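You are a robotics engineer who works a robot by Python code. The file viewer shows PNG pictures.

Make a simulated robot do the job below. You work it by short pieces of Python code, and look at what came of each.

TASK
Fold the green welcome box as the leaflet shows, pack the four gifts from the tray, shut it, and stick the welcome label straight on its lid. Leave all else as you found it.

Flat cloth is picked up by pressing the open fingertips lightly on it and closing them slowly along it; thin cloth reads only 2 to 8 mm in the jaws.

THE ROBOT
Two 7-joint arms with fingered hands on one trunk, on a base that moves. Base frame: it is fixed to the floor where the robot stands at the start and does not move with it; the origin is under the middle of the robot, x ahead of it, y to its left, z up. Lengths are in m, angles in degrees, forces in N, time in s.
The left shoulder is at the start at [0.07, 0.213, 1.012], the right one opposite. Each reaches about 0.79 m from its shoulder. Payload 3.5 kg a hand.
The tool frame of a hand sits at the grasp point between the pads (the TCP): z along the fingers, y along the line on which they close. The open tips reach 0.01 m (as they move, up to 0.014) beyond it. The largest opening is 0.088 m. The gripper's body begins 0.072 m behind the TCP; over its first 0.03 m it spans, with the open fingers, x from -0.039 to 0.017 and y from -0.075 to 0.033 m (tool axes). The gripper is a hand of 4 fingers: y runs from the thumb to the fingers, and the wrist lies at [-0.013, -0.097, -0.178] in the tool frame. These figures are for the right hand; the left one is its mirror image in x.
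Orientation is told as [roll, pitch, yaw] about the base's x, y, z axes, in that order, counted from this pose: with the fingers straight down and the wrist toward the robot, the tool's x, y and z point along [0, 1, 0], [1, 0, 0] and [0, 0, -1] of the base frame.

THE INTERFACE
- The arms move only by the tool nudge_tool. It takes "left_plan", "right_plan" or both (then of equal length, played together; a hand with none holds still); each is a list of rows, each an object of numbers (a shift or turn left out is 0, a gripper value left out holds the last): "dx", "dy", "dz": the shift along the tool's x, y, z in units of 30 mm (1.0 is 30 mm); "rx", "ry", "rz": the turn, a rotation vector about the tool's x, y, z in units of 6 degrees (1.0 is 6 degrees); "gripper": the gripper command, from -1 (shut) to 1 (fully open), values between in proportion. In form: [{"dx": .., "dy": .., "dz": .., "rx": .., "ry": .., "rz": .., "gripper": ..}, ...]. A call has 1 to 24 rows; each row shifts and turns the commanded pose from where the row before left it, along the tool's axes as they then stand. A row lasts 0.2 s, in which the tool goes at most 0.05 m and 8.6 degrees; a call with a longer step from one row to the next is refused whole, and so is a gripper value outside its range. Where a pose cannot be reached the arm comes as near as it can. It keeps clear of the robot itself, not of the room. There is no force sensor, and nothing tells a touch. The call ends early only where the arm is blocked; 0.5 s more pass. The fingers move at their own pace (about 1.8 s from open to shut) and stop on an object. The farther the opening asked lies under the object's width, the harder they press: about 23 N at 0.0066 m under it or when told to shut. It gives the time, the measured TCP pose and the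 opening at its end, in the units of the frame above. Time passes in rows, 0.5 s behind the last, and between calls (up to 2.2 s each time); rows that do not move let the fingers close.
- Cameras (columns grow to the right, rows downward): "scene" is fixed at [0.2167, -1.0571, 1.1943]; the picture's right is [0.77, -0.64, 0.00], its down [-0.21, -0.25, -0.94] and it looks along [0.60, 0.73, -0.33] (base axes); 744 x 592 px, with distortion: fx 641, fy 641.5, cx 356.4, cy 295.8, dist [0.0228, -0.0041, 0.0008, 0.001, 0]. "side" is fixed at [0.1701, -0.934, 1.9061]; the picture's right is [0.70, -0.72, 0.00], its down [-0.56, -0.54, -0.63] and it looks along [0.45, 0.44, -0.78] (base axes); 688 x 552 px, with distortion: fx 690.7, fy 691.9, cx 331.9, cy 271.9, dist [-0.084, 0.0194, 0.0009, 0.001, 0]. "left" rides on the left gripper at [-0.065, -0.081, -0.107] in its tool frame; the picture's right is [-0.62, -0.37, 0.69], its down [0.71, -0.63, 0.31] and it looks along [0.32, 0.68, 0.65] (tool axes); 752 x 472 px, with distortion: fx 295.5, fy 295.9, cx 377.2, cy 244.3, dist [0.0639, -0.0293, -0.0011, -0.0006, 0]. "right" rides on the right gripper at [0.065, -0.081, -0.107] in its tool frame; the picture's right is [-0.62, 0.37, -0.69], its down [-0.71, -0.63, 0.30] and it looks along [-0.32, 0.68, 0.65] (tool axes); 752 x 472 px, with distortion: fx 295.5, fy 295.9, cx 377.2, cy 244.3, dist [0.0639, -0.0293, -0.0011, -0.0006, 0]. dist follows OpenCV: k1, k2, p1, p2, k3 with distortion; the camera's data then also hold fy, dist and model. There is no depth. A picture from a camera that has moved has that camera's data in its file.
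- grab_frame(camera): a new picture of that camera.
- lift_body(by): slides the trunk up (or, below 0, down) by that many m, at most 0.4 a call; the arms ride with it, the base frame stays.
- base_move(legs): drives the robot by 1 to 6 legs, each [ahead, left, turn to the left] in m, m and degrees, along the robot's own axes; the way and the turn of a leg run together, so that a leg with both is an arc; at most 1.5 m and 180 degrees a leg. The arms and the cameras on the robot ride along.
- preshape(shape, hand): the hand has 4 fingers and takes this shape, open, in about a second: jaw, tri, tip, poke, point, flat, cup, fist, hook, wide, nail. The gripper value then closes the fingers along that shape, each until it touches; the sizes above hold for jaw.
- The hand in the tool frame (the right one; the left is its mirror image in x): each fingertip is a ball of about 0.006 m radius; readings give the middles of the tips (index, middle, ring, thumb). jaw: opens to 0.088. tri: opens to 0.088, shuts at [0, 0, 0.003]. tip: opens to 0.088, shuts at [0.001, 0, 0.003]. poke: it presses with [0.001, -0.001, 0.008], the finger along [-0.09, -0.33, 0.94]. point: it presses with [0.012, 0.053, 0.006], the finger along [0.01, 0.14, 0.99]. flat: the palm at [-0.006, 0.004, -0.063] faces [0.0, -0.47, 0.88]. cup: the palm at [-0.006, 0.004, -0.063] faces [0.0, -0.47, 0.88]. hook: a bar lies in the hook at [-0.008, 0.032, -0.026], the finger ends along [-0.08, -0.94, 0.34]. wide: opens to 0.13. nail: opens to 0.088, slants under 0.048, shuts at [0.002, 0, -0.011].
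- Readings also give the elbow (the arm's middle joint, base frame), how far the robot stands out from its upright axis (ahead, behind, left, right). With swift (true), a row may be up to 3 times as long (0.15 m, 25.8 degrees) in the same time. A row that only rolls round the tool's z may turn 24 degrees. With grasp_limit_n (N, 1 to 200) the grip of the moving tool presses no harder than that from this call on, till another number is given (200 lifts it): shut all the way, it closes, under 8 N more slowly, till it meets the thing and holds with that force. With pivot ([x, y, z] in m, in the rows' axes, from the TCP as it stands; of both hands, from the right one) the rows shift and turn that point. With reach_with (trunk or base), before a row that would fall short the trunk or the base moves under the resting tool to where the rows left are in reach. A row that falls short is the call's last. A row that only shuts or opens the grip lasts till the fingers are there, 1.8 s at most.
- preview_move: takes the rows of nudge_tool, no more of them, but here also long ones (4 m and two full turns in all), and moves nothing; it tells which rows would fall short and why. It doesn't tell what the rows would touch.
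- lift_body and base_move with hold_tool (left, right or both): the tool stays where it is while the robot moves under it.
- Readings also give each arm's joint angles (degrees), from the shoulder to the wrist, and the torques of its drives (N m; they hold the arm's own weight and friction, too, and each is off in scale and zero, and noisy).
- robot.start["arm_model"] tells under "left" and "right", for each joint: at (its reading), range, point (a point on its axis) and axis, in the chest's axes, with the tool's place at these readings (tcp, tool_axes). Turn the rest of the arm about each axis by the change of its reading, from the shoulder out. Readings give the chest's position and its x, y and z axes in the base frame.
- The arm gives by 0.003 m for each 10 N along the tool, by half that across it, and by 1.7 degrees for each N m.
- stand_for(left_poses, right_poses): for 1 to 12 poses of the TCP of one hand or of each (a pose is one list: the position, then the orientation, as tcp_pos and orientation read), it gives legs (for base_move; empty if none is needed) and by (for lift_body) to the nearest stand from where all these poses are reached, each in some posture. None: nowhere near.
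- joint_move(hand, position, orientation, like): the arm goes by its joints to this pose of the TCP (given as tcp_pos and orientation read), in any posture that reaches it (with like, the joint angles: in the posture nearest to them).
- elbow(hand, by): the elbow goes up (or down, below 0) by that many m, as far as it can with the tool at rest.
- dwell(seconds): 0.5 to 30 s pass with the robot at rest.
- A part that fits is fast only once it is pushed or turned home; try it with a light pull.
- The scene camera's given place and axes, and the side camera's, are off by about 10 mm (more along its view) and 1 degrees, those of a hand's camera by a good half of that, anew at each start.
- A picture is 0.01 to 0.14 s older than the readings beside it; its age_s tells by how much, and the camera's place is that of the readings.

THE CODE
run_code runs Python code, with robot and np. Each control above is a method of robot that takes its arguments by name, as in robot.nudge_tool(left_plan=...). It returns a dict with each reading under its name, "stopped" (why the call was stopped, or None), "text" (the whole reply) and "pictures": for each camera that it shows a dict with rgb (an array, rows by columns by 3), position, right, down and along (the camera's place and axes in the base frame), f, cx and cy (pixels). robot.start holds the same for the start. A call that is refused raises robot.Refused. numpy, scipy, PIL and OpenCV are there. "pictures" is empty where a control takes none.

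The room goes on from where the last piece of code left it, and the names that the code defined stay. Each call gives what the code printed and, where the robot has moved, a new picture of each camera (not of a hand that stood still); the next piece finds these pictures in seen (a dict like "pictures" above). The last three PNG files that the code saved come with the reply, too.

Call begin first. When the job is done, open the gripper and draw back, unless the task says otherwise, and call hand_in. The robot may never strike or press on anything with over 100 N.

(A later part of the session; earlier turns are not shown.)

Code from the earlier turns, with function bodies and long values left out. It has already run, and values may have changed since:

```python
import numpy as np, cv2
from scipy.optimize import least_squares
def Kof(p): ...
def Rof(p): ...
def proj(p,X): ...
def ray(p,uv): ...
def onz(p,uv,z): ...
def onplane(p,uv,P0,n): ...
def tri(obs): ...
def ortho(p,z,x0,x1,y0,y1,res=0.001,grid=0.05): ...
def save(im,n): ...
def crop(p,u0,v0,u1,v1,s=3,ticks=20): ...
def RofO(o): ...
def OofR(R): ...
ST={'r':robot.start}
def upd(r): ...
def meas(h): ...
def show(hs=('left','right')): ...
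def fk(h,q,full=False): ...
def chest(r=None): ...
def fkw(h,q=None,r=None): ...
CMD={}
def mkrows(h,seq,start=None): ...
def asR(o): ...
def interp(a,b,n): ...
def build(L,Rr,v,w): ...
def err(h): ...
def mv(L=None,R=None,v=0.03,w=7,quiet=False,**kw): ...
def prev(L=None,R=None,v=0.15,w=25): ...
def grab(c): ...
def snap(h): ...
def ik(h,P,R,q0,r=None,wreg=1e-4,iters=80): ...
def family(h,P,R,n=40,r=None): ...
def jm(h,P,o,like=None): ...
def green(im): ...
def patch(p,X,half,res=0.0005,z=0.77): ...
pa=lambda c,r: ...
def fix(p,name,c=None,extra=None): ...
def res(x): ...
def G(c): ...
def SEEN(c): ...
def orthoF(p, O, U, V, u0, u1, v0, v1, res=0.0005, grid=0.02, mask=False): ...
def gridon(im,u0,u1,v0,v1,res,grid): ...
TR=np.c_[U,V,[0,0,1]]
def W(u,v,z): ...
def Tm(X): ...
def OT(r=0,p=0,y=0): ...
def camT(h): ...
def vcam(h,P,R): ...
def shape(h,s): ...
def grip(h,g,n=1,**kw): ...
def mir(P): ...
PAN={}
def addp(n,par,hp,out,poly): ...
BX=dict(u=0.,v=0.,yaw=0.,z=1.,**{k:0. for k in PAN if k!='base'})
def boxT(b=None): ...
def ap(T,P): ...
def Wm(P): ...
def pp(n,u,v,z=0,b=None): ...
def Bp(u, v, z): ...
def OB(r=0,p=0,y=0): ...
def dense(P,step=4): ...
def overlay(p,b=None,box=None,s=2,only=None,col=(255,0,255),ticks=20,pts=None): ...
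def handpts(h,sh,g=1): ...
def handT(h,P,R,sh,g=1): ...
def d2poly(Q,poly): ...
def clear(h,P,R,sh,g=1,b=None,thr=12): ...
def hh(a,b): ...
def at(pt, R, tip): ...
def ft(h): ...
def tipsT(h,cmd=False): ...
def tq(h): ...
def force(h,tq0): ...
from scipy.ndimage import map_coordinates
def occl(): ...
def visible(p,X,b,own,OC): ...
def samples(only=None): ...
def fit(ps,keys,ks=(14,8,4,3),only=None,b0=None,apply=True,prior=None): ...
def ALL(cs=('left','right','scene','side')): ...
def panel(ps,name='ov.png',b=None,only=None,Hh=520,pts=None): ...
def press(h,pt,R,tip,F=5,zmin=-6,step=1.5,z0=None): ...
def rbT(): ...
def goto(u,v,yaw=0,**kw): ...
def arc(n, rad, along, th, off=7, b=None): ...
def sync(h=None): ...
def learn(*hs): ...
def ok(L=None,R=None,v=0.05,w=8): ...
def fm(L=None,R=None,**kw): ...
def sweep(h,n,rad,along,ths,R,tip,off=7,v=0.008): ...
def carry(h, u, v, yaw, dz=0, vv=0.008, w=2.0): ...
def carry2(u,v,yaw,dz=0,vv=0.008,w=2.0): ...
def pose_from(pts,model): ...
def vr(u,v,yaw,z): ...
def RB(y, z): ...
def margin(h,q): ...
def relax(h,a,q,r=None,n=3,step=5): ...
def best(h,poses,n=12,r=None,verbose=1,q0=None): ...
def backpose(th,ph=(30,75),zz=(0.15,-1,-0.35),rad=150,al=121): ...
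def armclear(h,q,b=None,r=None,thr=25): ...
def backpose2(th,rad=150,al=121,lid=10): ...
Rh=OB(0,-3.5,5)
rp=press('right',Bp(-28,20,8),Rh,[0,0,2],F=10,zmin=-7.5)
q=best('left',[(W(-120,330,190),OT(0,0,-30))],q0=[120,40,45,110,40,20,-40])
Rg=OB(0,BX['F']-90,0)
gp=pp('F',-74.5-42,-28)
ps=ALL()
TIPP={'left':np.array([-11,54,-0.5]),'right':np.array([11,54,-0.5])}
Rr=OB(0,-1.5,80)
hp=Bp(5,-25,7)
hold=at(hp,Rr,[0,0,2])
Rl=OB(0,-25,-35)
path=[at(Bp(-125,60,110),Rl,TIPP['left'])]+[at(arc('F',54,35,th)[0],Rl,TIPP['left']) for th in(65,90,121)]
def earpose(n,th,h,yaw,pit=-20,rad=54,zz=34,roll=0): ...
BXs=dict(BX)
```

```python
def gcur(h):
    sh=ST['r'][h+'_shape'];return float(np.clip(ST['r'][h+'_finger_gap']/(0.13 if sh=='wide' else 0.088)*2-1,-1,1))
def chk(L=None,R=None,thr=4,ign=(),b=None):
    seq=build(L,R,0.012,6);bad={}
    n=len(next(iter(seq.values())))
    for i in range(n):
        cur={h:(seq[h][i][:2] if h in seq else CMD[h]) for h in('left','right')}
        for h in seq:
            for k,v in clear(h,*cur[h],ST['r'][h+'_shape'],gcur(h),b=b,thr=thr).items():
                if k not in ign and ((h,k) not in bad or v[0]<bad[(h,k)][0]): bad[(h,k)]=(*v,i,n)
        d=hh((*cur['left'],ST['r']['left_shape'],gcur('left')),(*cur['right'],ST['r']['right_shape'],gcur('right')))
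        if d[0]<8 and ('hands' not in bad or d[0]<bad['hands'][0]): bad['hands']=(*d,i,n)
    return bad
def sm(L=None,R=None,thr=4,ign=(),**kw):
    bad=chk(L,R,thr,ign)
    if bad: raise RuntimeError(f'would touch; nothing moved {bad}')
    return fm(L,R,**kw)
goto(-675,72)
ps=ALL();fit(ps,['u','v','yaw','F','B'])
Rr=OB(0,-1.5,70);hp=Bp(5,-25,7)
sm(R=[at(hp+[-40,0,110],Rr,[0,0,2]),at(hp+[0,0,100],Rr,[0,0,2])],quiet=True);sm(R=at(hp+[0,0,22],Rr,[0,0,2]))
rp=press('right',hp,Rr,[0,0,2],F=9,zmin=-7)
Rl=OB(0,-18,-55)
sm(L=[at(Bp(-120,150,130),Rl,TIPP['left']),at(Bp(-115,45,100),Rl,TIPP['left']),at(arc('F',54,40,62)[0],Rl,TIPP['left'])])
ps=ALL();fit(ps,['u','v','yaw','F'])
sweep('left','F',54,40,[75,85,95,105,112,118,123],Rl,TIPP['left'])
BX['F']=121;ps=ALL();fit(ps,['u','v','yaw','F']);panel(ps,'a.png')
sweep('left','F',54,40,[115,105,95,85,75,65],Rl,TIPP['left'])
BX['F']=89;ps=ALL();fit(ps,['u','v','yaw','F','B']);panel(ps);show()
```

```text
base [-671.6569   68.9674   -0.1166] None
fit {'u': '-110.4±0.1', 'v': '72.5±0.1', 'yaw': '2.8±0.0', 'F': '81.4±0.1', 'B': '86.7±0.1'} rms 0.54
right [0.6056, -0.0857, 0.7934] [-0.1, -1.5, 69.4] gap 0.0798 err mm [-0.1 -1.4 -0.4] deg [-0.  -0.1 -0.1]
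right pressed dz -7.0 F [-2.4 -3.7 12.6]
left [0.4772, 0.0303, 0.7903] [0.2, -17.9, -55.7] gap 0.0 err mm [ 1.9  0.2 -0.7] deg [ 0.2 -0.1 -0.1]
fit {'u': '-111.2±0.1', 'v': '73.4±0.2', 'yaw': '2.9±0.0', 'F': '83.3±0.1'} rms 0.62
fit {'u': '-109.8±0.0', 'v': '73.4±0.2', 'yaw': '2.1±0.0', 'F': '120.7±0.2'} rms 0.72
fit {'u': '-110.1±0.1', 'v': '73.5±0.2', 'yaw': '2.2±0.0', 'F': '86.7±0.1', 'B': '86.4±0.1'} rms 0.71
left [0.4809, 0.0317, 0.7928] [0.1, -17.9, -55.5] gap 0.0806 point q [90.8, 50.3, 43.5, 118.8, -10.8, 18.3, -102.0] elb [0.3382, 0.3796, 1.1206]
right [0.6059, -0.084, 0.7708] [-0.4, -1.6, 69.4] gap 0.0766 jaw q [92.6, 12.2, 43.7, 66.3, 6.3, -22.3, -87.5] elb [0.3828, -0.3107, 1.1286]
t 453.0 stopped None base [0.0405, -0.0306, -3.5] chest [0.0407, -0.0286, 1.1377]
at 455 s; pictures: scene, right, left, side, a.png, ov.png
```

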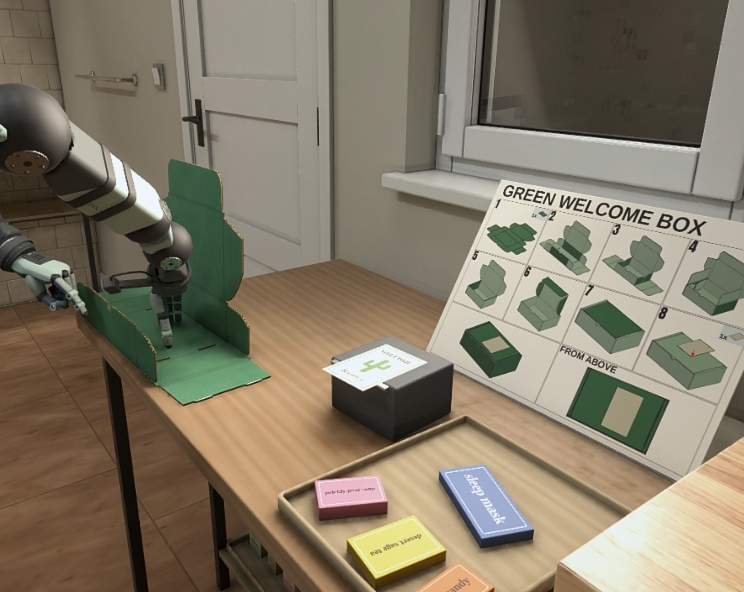

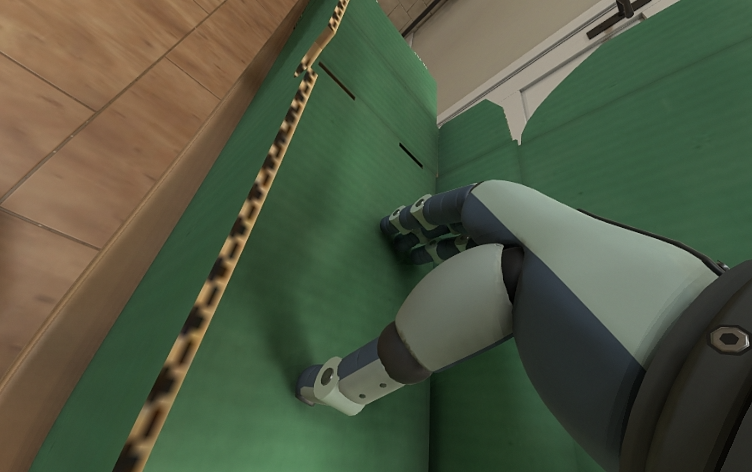

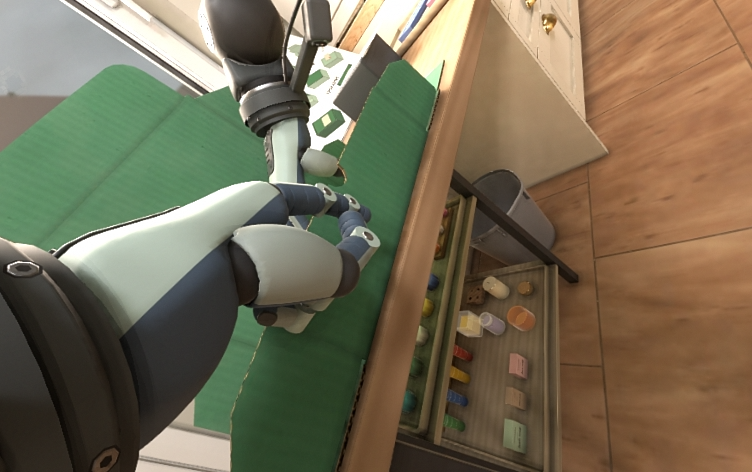

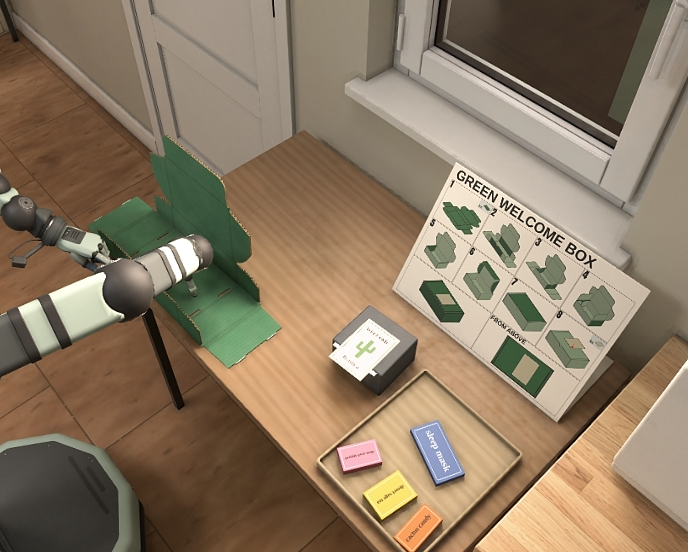

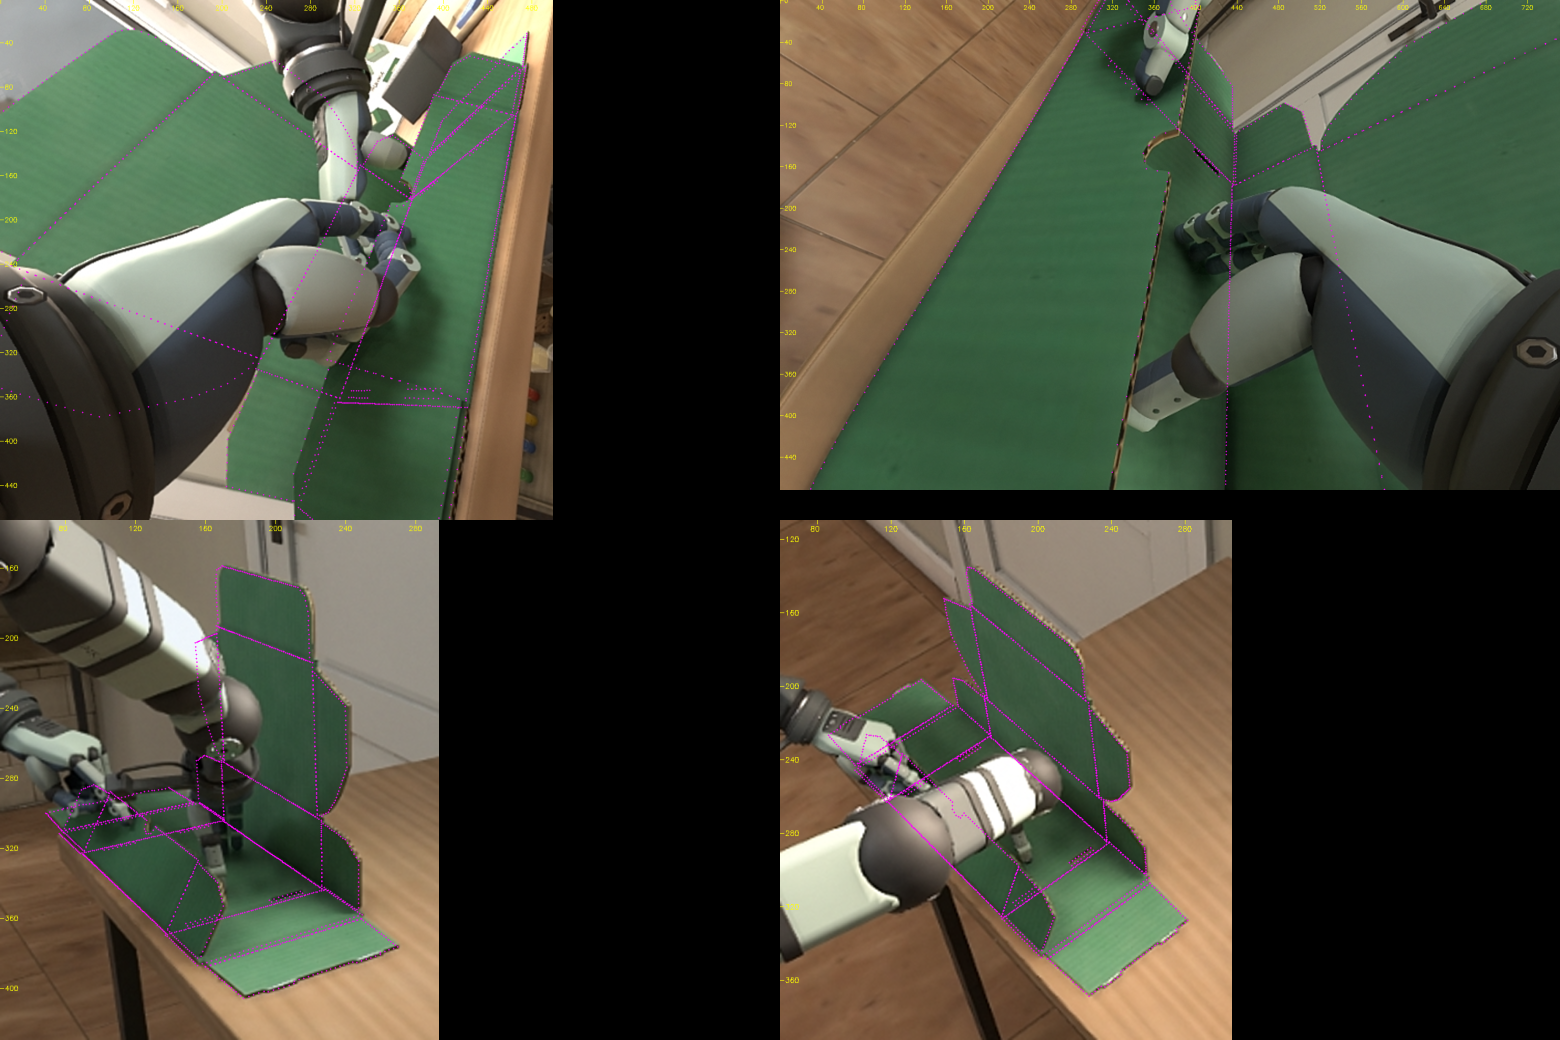

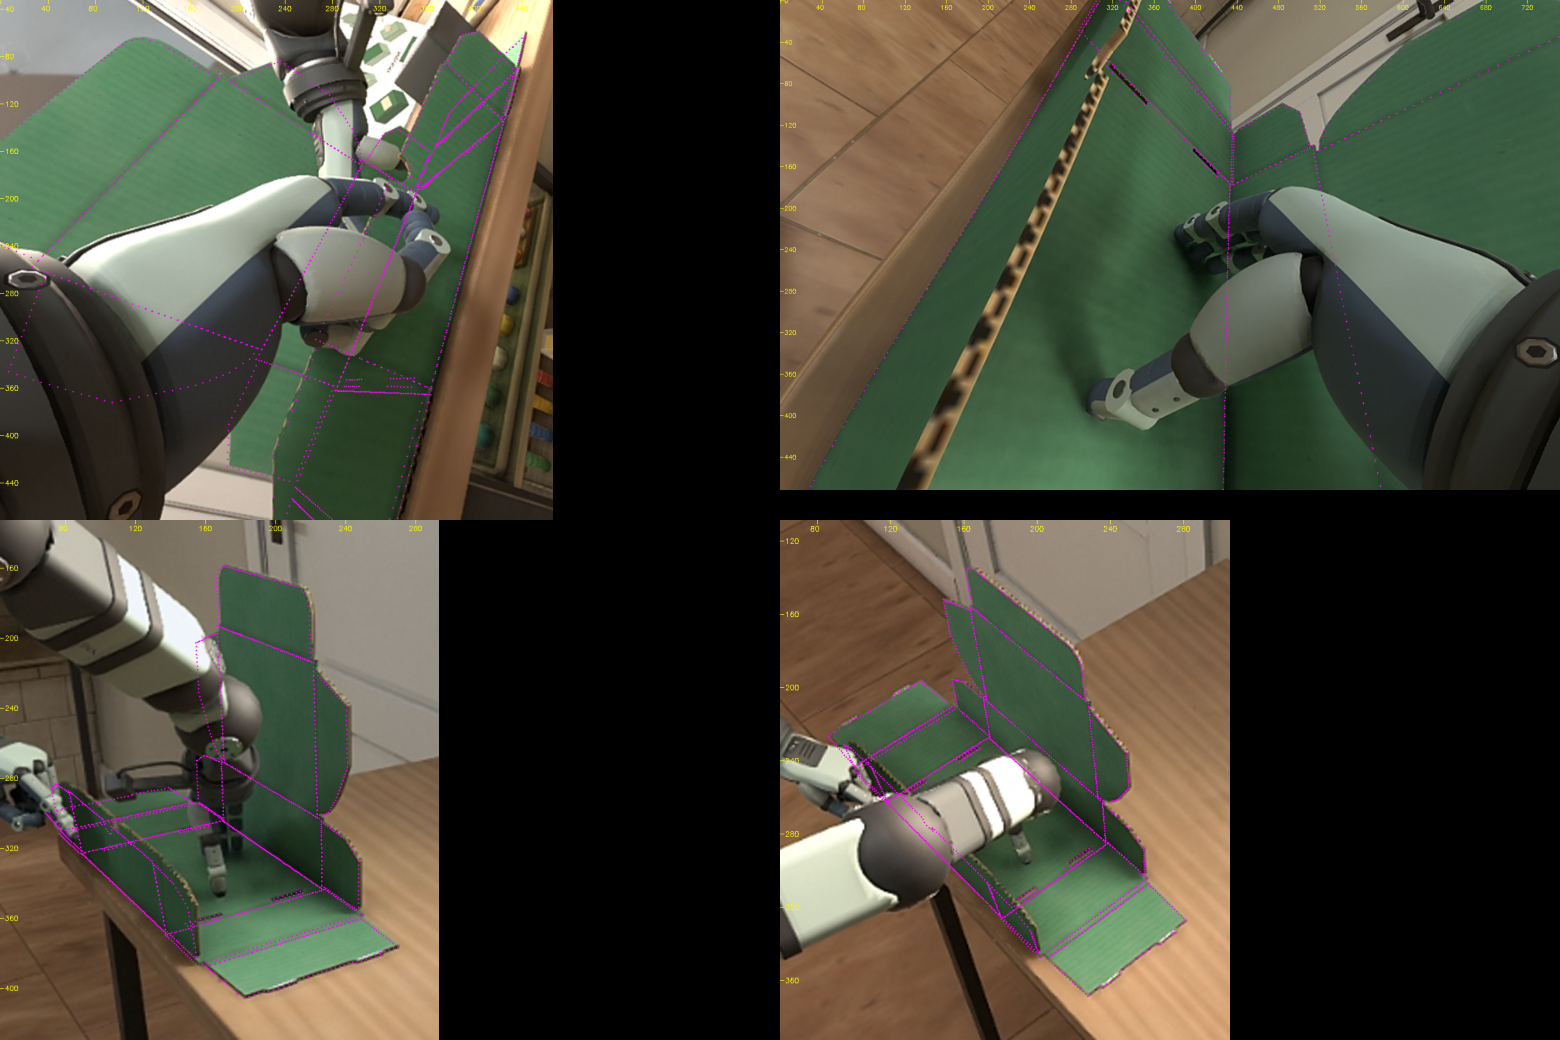

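```python
sweep('left','F',54,40,[80,90,100,110,118,124,128.5],Rl,TIPP['left'],v=0.01)
BX['F']=126;ps=ALL();fit(ps,['F'])
sweep('left','F',54,40,[118,105,95,85,75,65],Rl,TIPP['left'],v=0.012)
BX['F']=90;ps=ALL();fit(ps,['u','v','yaw','F','B'])
def ear(n,h,yaws,top=123,**kw):
    k={'left':'L','right':'R'}[h];f=lambda th:earpose(n,th,h,np.interp(th,[0,122],yaws),**kw)[0]
    ths=[-5,5,20,35,50,65,80,95,108,116,top]
    if not ok(**{k:[f(t) for t in ths]}): raise RuntimeError('reach')
    mv(**{k:[f(t) for t in ths]},v=0.01,quiet=True)
    BX[n]=top-3;ps=ALL();fit(ps,['u','v','yaw',n]);panel(ps,'a.png')
    mv(**{k:[f(t) for t in(112,100,85,72,62)]},v=0.012,quiet=True)
    BX[n]=88;ps=ALL();fit(ps,['u','v','yaw',n,n[1]],ks=(25,14,8,4,3));panel(ps)
a=earpose('eFL',-18,'left',-70)[0]
sm(L=[(CMD['left'][0]-TR@[0.012,0,0],None),a])
ear('eFL','left',(-70,-70))
```

```text
fit {'F': '128.0±0.4'} rms 0.73
fit {'u': '-109.7±0.1', 'v': '74.2±0.3', 'yaw': '2.2±0.0', 'F': '86.8±0.1', 'B': '86.5±0.1'} rms 0.67
Traceback (most recent call last):
  File "code52", line 15, in <module>
    sm(L=[(CMD['left'][0]-TR@[0.012,0,0],None),a])
    ~~^^^^^^^^^^^^^^^^^^^^^^^^^^^^^^^^^^^^^^^^^^^^
  File "code51", line 17, in sm
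    if bad: raise RuntimeError(f'would touch; nothing moved {bad}')
            ^^^^^^^^^^^^^^^^^^^^^^^^^^^^^^^^^^^^^^^^^^^^^^^^^^^^^^^
RuntimeError: would touch; nothing moved {('left', 'eFL'): (2.4, 'ring', 8, 12)}
at 465 s; pictures: scene, left, side
```

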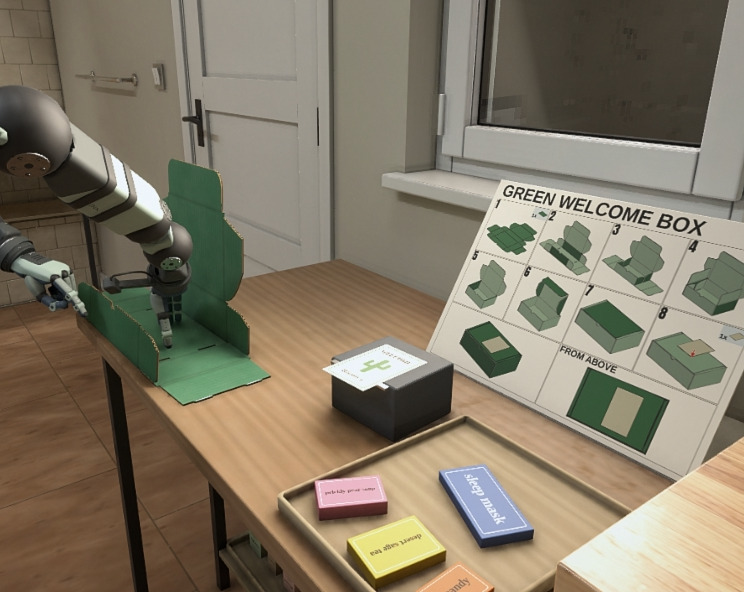

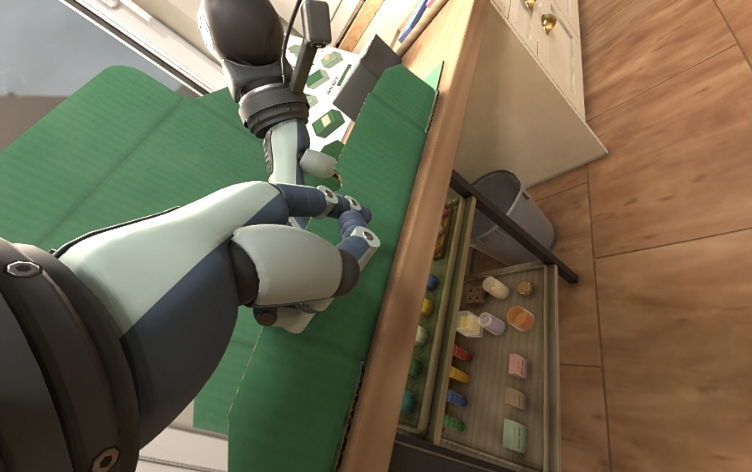

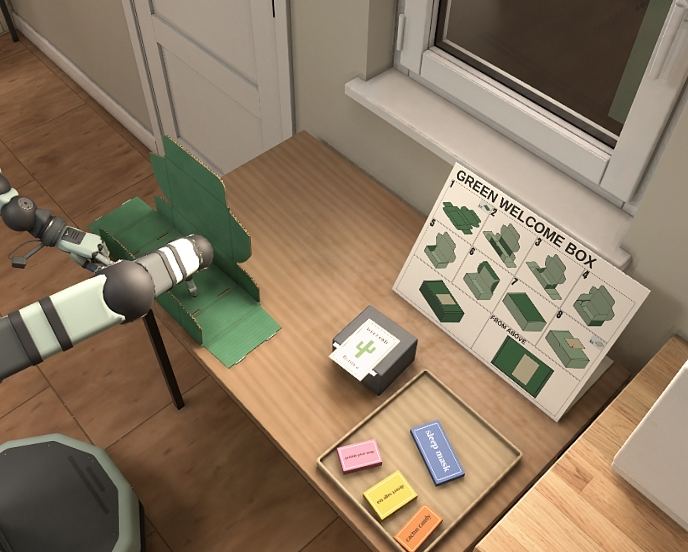

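```python
def fit(ps,keys,ks=(14,8,4,3),only=None,b0=None,apply=True,quiet=False):
    b=dict(b0 or BX);N,P,Dv=samples(only);OC=[p.get('oc') or occl() for p in ps]
    for k in keys:b.setdefault(k,0.)
    for p in ps:
        if 'lab' not in p: p['lab']=cv2.GaussianBlur(cv2.cvtColor(p['rgb'],cv2.COLOR_RGB2LAB).astype(np.float32),(0,0),0.8)
    idx={n:np.where(N==n)[0] for n in set(N)}
    def world(b,Pl):
        T=boxT(b);X=np.zeros_like(Pl)
        for n,m in idx.items(): X[m]=ap(T[n],Pl[m])
        return X
    for K in ks:
        X=world(b,P);X2=world(b,P+Dv);C=[]
        for p,oc in zip(ps,OC):
            lab=p['lab'];uv=proj(p,Wm(X));t=proj(p,Wm(X2))-uv;t/=np.linalg.norm(t,axis=1,keepdims=True)+1e-9;nn=np.c_[-t[:,1],t[:,0]];H,Wd=lab.shape[:2]
            m=visible(p,X,b,N,oc)&(uv[:,0]>K)&(uv[:,1]>K)&(uv[:,0]<Wd-K)&(uv[:,1]<H-K)
            if not m.any(): C.append(None);continue
            sig=np.sqrt(0.5+(p['f']*0.001/np.linalg.norm(Wm(X[m])-p['position'],axis=1))**2)
            s=np.arange(-K-1,K+1.01,.5);pts=uv[m,None]+nn[m,None]*s[None,:,None]
            I=np.stack([sum(map_coordinates(lab[...,c],[pts[...,1]+j*t[m,1,None],pts[...,0]+j*t[m,0,None]],order=1,mode='nearest') for j in(-1.5,0,1.5))/3 for c in range(3)],-1)
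            dI=I[:,4:]-I[:,:-4];g=np.sqrt((0.4*dI[...,0])**2+(1.5*dI[...,1])**2);gr=np.minimum(I[:,4:,1],I[:,:-4,1])<121;g=g*gr;s=s[2:-2]
            i=(g*np.exp(-0.5*(s/(K*0.9))**2)).argmax(1);gm=g[np.arange(len(i)),i];w=np.clip((gm-3)/15,0,1)/sig
            C.append((np.where(m)[0],uv[m]+nn[m]*s[i,None],nn[m],w))
        x0=np.array([b[k] for k in keys])
        def f(dx):
            bb=dict(b);bb.update(zip(keys,x0+dx));X=Wm(world(bb,P))
            return np.concatenate([((proj(p,X[c[0]])-c[1])*c[2]).sum(1)*c[3] for p,c in zip(ps,C) if c is not None]+[dx*0.1])
        so=least_squares(f,x0*0,loss='cauchy',f_scale=max(1,K/4),max_nfev=10,bounds=(-15,15),x_scale=5.);b.update(zip(keys,map(float,x0+so.x)))
    sd=np.sqrt(np.diag(np.linalg.inv(so.jac.T@so.jac+1e-9*np.eye(len(keys)))))
    if not quiet: print('fit',{k:f'{b[k]:.1f}±{s:.1f}' for k,s in zip(keys,sd)},'rms',round(float(np.sqrt(np.mean(so.fun**2))),2))
    if apply: BX.update(b)
    return b
ps=ALL();BX['F']=93;fit(ps,['u','v','yaw','F','B']);panel(ps)
```

```text
fit {'u': '-109.5±0.1', 'v': '74.7±0.2', 'yaw': '2.3±0.0', 'F': '86.9±0.2', 'B': '86.5±0.1'} rms 0.69
at 468 s; pictures: ov.png
```

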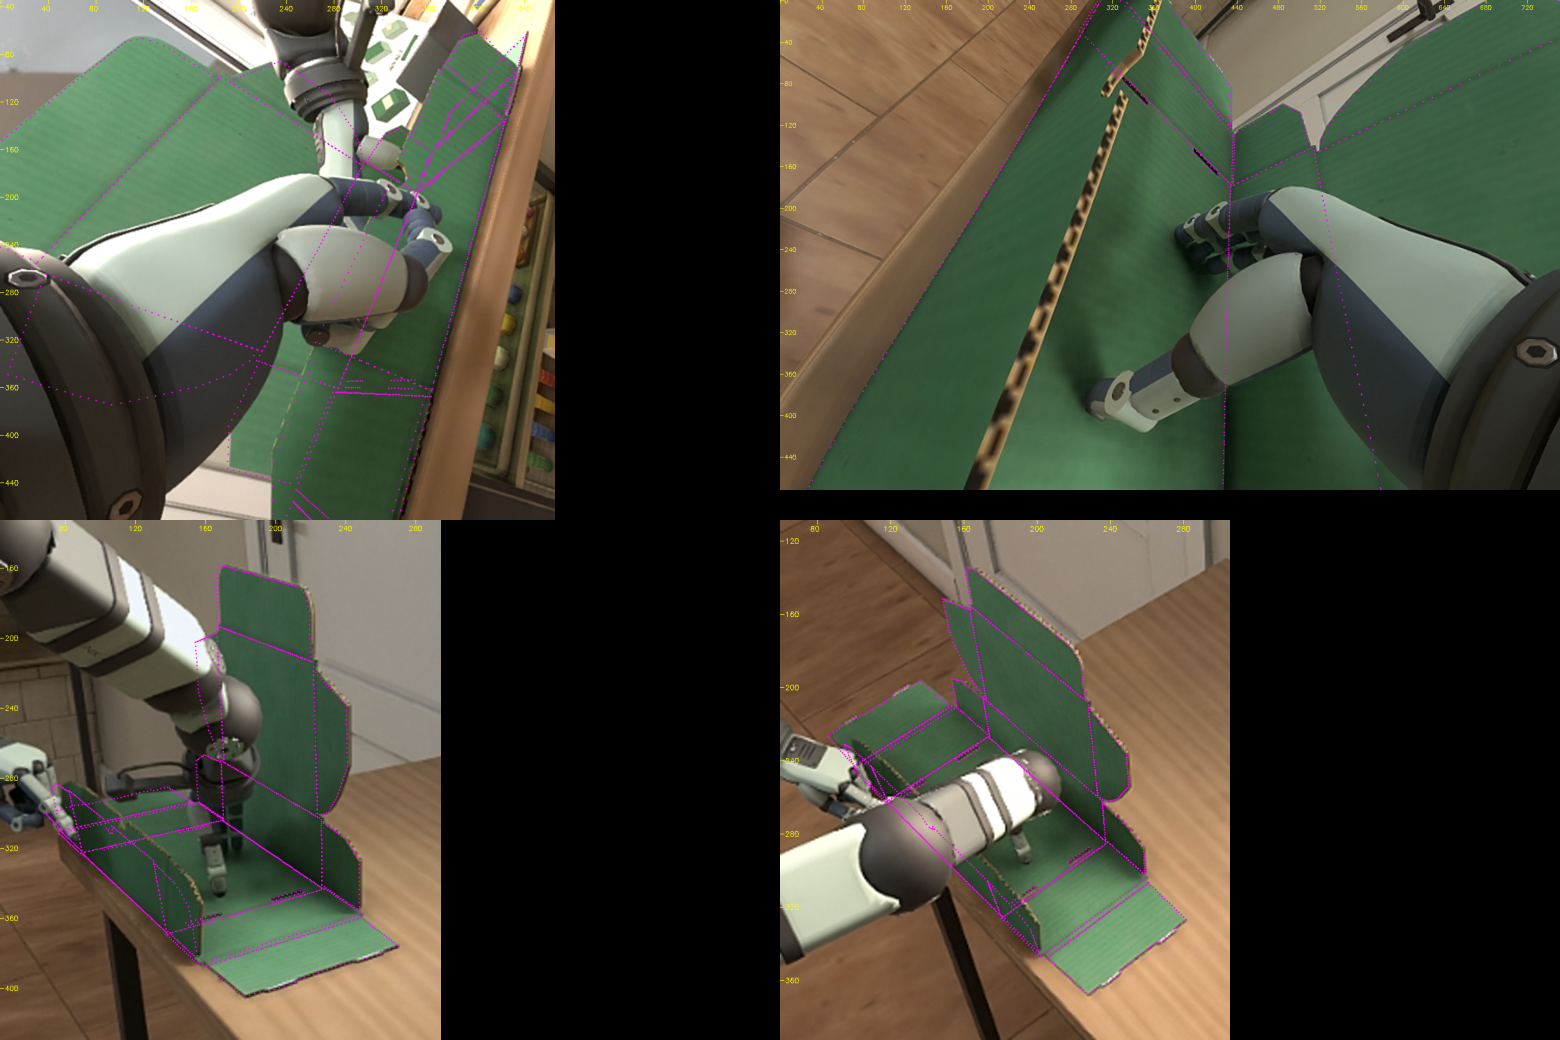

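```python
def desc(n):
    o=[n]
    for k,q in PAN.items():
        if q['par'] in o:o.append(k)
    return o
def scan(ps,key,vals,only=None,apply=True):
    N,P,Dv=samples(only or desc(key));S=np.zeros((len(ps),len(vals)));idx={n:np.where(N==n)[0] for n in set(N)}
    for p in ps:
        if 'lab' not in p: p['lab']=cv2.GaussianBlur(cv2.cvtColor(p['rgb'],cv2.COLOR_RGB2LAB).astype(np.float32),(0,0),0.8)
    for j,val in enumerate(vals):
        b=dict(BX);b[key]=val;T=boxT(b);X=np.zeros_like(P);X2=X.copy()
        for n,m in idx.items(): X[m]=ap(T[n],P[m]);X2[m]=ap(T[n],P[m]+Dv[m])
        for i,p in enumerate(ps):
            lab=p['lab'];uv=proj(p,Wm(X));t=proj(p,Wm(X2))-uv;t/=np.linalg.norm(t,axis=1,keepdims=True)+1e-9;nn=np.c_[-t[:,1],t[:,0]];H,Wd=lab.shape[:2]
            m=visible(p,X,b,N,p.get('oc') or occl())&(uv[:,0]>3)&(uv[:,1]>3)&(uv[:,0]<Wd-3)&(uv[:,1]<H-3)
            if not m.any():continue
            sc_=np.maximum(1,p['f']*0.0012/np.linalg.norm(Wm(X[m])-p['position'],axis=1));s=np.array([-2,-1,0,1,2.]);pts=uv[m,None]+nn[m,None]*(s[None,:]*sc_[:,None])[...,None]
            I=np.stack([map_coordinates(lab[...,c],[pts[...,1],pts[...,0]],order=1,mode='nearest') for c in range(3)],-1)
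            a=I[...,1];g=np.sqrt((0.3*np.ptp(I[...,0],axis=1))**2+(1.5*np.ptp(a,axis=1))**2)*(a.min(1)<121);S[i,j]=np.clip(g/25,0,1).sum()
    tot=S.sum(0);v=vals[tot.argmax()]
    print('scan',key,round(float(v),1),{p['name']:(round(float(vals[s.argmax()]),1),round(float(s.max()-np.median(s)),1)) for p,s in zip(ps,S)})
    if apply:BX[key]=float(v)
    return v
scan(ps,'F',np.arange(80,102,1.));fit(ps,['u','v','yaw','F','B'],ks=(4,3));panel(ps)
```

```text
scan F 101.0 {'left': (90.0, 6.7), 'right': (101.0, 12.0), 'scene': (101.0, 17.0), 'side': (100.0, 7.7)}
fit {'u': '-109.5±0.1', 'v': '74.4±0.2', 'yaw': '2.3±0.0', 'F': '100.3±0.2', 'B': '86.5±0.1'} rms 0.59
at 468 s; pictures: ov.png
```

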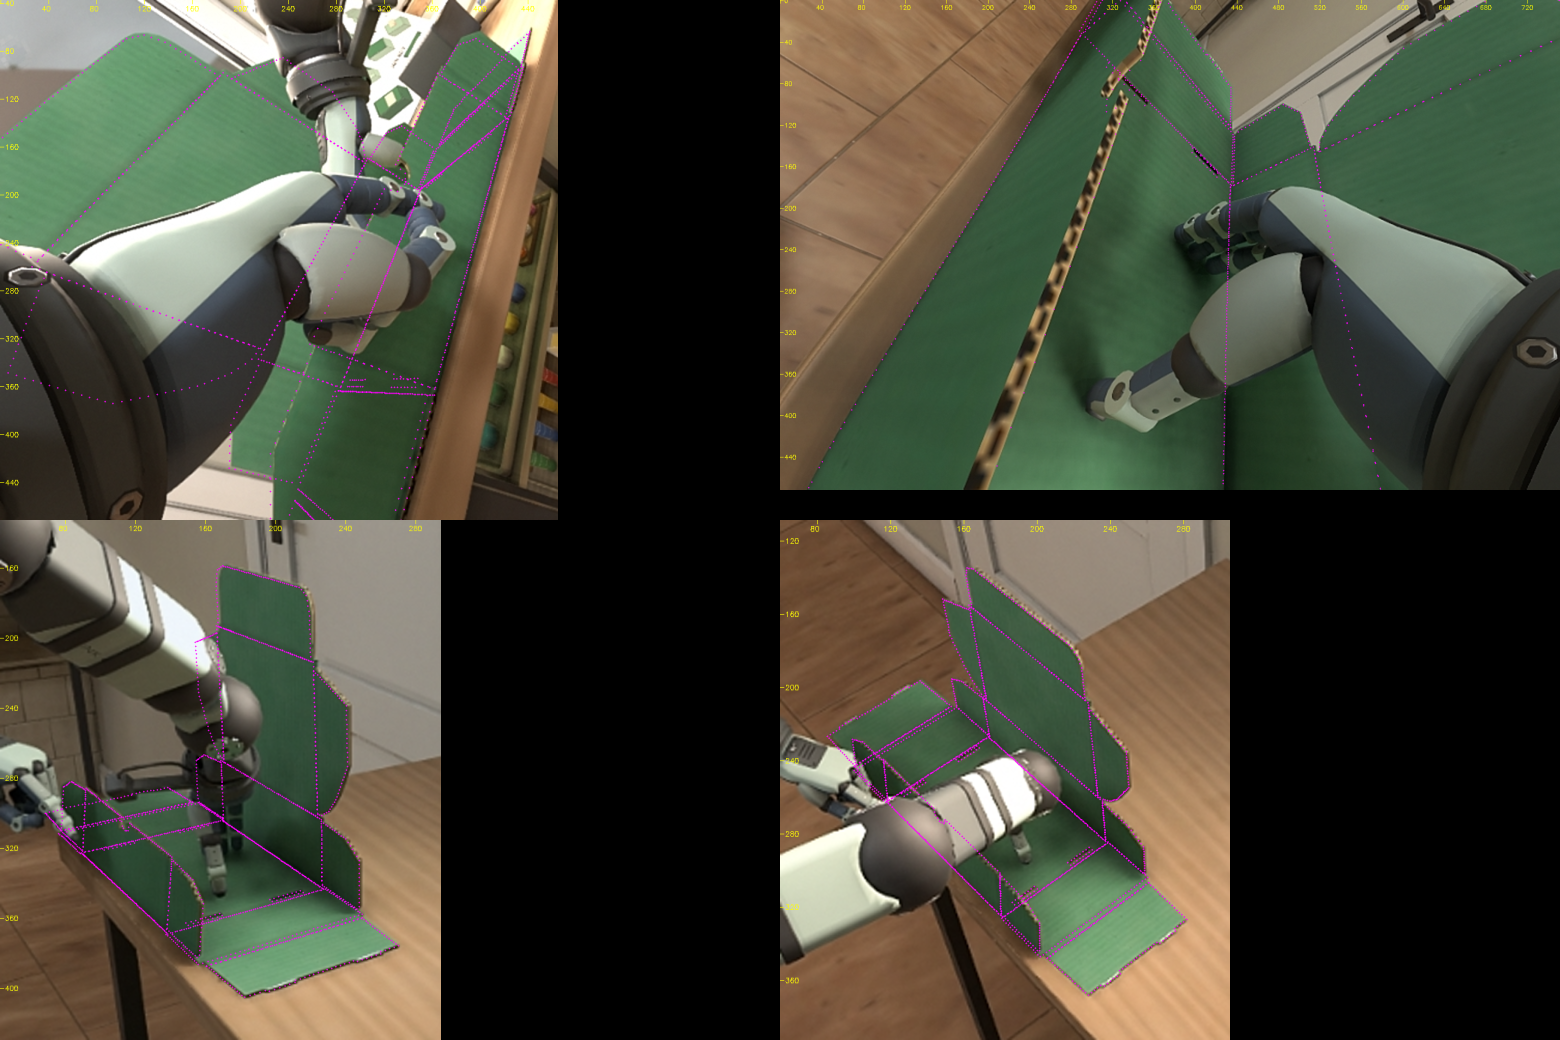

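```python
Rl2=OB(0,5,-80)
for th in(108,100,80,62):
    p,bb=arc('F',52,85,th,off=-7);a=at(p,Rl2,TIPP['left'])
    if th>100:bb['F']=100
    print(th,clear('left',*a,'point',b=bb),hh((*a,'point'),(*CMD['right'],'jaw')))
a=at(arc('F',52,85,116,off=-7)[0],Rl2,TIPP['left'])
sm(L=[(CMD['left'][0]+[-0.01,0,0.06],None),(a[0]+[0,0,0.06],a[1]),a])
sweep('left','F',52,85,[100,90,80,72,65],Rl2,TIPP['left'],off=-7)
ps=ALL();scan(ps,'F',np.arange(56,80,1.))
sweep('left','F',52,85,[75,90,100,110],Rl2,TIPP['left'],off=-7)
ps=ALL();scan(ps,'F',np.arange(80,104,1.));fit(ps,['u','v','yaw','F','B'],ks=(4,3));panel(ps)
```

```text
108 {'F': (-1.7, 'thumb'), 'eFL': (1.0, 'thumb')} (78.4, 'index', 'index')
100 {'F': (-2.7, 'index'), 'eFL': (3.7, 'thumb')} (83.8, 'index', 'index')
80 {'F': (-0.1, 'index'), 'eFL': (5.3, 'thumb')} (98.2, 'index', 'index')
62 {'F': (-0.2, 'index'), 'eFL': (9.4, 'thumb')} (110.7, 'index', 'index')
Traceback (most recent call last):
  File "code55", line 8, in <module>
    sm(L=[(CMD['left'][0]+[-0.01,0,0.06],None),(a[0]+[0,0,0.06],a[1]),a])
    ~~^^^^^^^^^^^^^^^^^^^^^^^^^^^^^^^^^^^^^^^^^^^^^^^^^^^^^^^^^^^^^^^^^^^
  File "code51", line 17, in sm
    if bad: raise RuntimeError(f'would touch; nothing moved {bad}')
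            ^^^^^^^^^^^^^^^^^^^^^^^^^^^^^^^^^^^^^^^^^^^^^^^^^^^^^^^
RuntimeError: would touch; nothing moved {('left', 'F'): (1.0, 'thumb', 19, 20), ('left', 'eFL'): (2.1, 'thumb', 19, 20)}
at 468 s; pictures: none, as the robot has not moved
```

```python
Rl2=OB(0,8,-100)
a=at(arc('F',58,80,122,off=-7)[0],Rl2,TIPP['left'])
print(chk(L=[(CMD['left'][0]+[-0.01,0,0.06],None),(a[0]+[0,0,0.06],a[1]),a],thr=8))
sm(L=[(CMD['left'][0]+[-0.01,0,0.06],None),(a[0]+[0,0,0.06],a[1]),a])
sweep('left','F',55,80,[108,100,90,80,72,65],Rl2,TIPP['left'],off=-7)
ps=ALL();scan(ps,'F',np.arange(56,80,1.))
sweep('left','F',55,80,[75,90,100,110],Rl2,TIPP['left'],off=-7)
ps=ALL();scan(ps,'F',np.arange(80,104,1.));fit(ps,['u','v','yaw','F','B'],ks=(4,3));panel(ps)
```

```text
{}
left [0.5865, 0.0709, 0.816] [-0.1, 8.0, -100.9] gap 0.0 err mm [ 0.1 -2.8 -0.3] deg [0.  0.1 0.1]
scan F 66.0 {'left': (64.0, 41.3), 'right': (71.0, 6.1), 'scene': (69.0, 12.9), 'side': (69.0, 24.3)}
scan F 80.0 {'left': (80.0, 39.5), 'right': (83.0, 6.1), 'scene': (83.0, 33.2), 'side': (84.0, 15.7)}
fit {'u': '-108.9±0.2', 'v': '75.0±0.2', 'yaw': '2.4±0.0', 'F': '78.4±0.3', 'B': '86.4±0.1'} rms 0.59
at 482 s; pictures: scene, left, side, ov.png
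```

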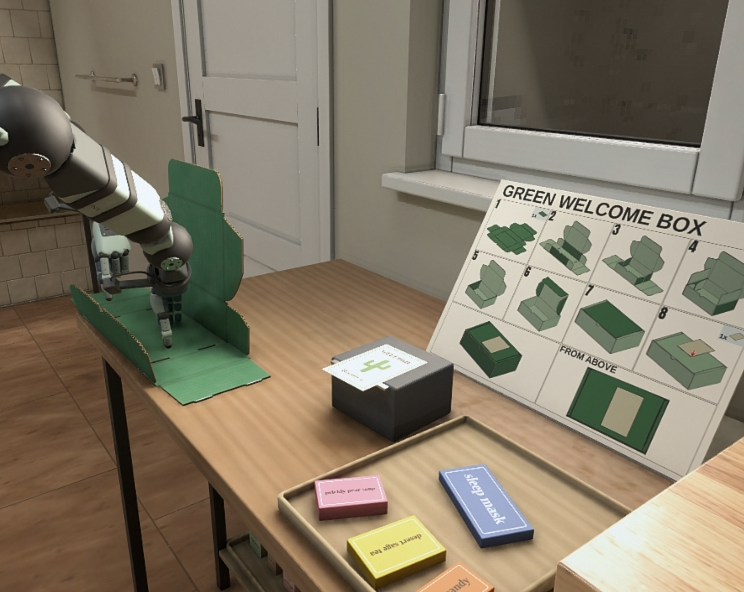

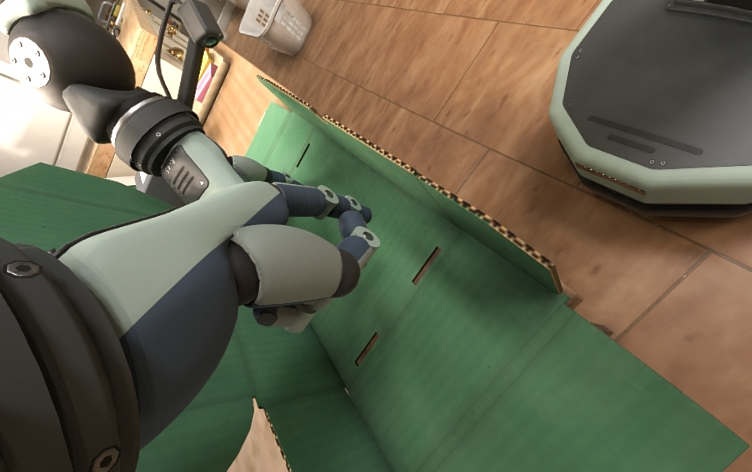

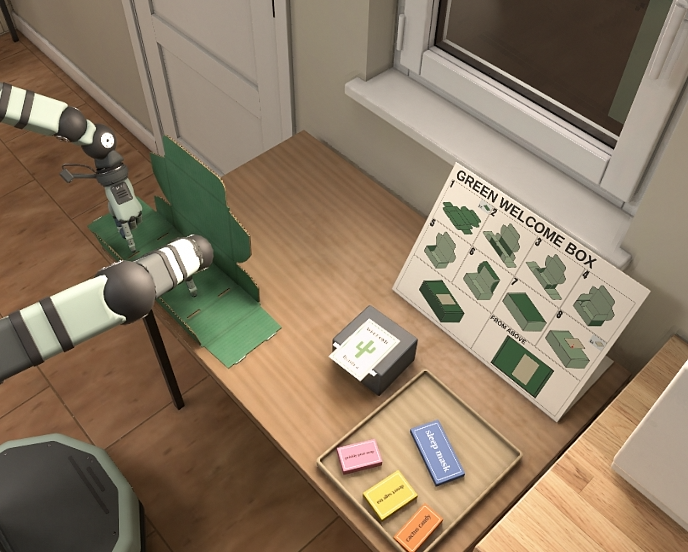

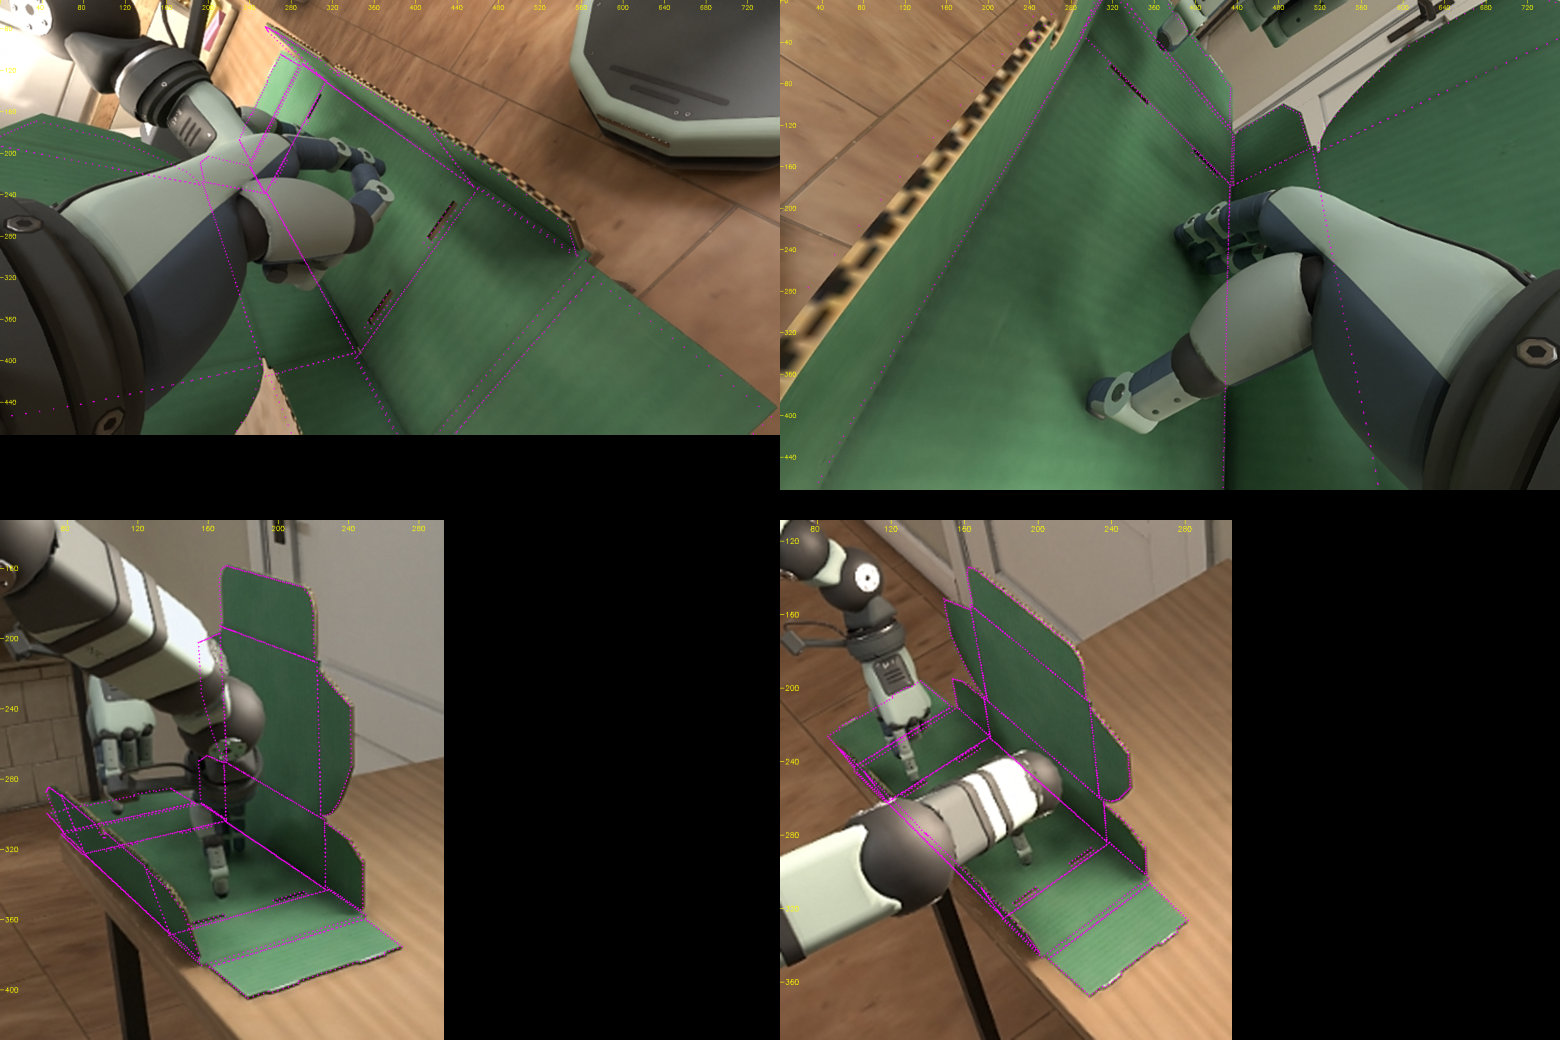

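```python
BX['F']=81.5
a=at(arc('F',54,40,62)[0],Rl,TIPP['left'])
sm(L=[(CMD['left'][0]+[0,0,0.05],None),(a[0]+[-0.01,0,0.07],a[1]),a])
sweep('left','F',54,40,[75,85,95,105,112,118],Rl,TIPP['left'])
ps=ALL();scan(ps,'F',np.arange(110,126,1.))
sweep('left','F',54,40,[110,100,90,80,70,62],Rl,TIPP['left'],v=0.012)
ps=ALL();scan(ps,'F',np.arange(80,104,1.));fit(ps,['u','v','yaw','F','B'],ks=(4,3));panel(ps)
```

```text
left [0.4756, 0.0335, 0.7896] [-0.3, -17.8, -55.6] gap 0.0 err mm [-1.6  0.2 -1.4] deg [ 0.   0.3 -0.2]
scan F 118.0 {'left': (115.0, 2.9), 'right': (119.0, 1.8), 'scene': (117.0, 2.1), 'side': (119.0, 0.8)}
scan F 93.0 {'left': (83.0, 10.2), 'right': (85.0, 10.9), 'scene': (94.0, 15.8), 'side': (94.0, 7.5)}
fit {'u': '-110.3±0.1', 'v': '74.1±0.3', 'yaw': '2.4±0.1', 'F': '93.5±0.2', 'B': '86.3±0.1'} rms 0.61
at 495 s; pictures: scene, left, side, ov.png
```

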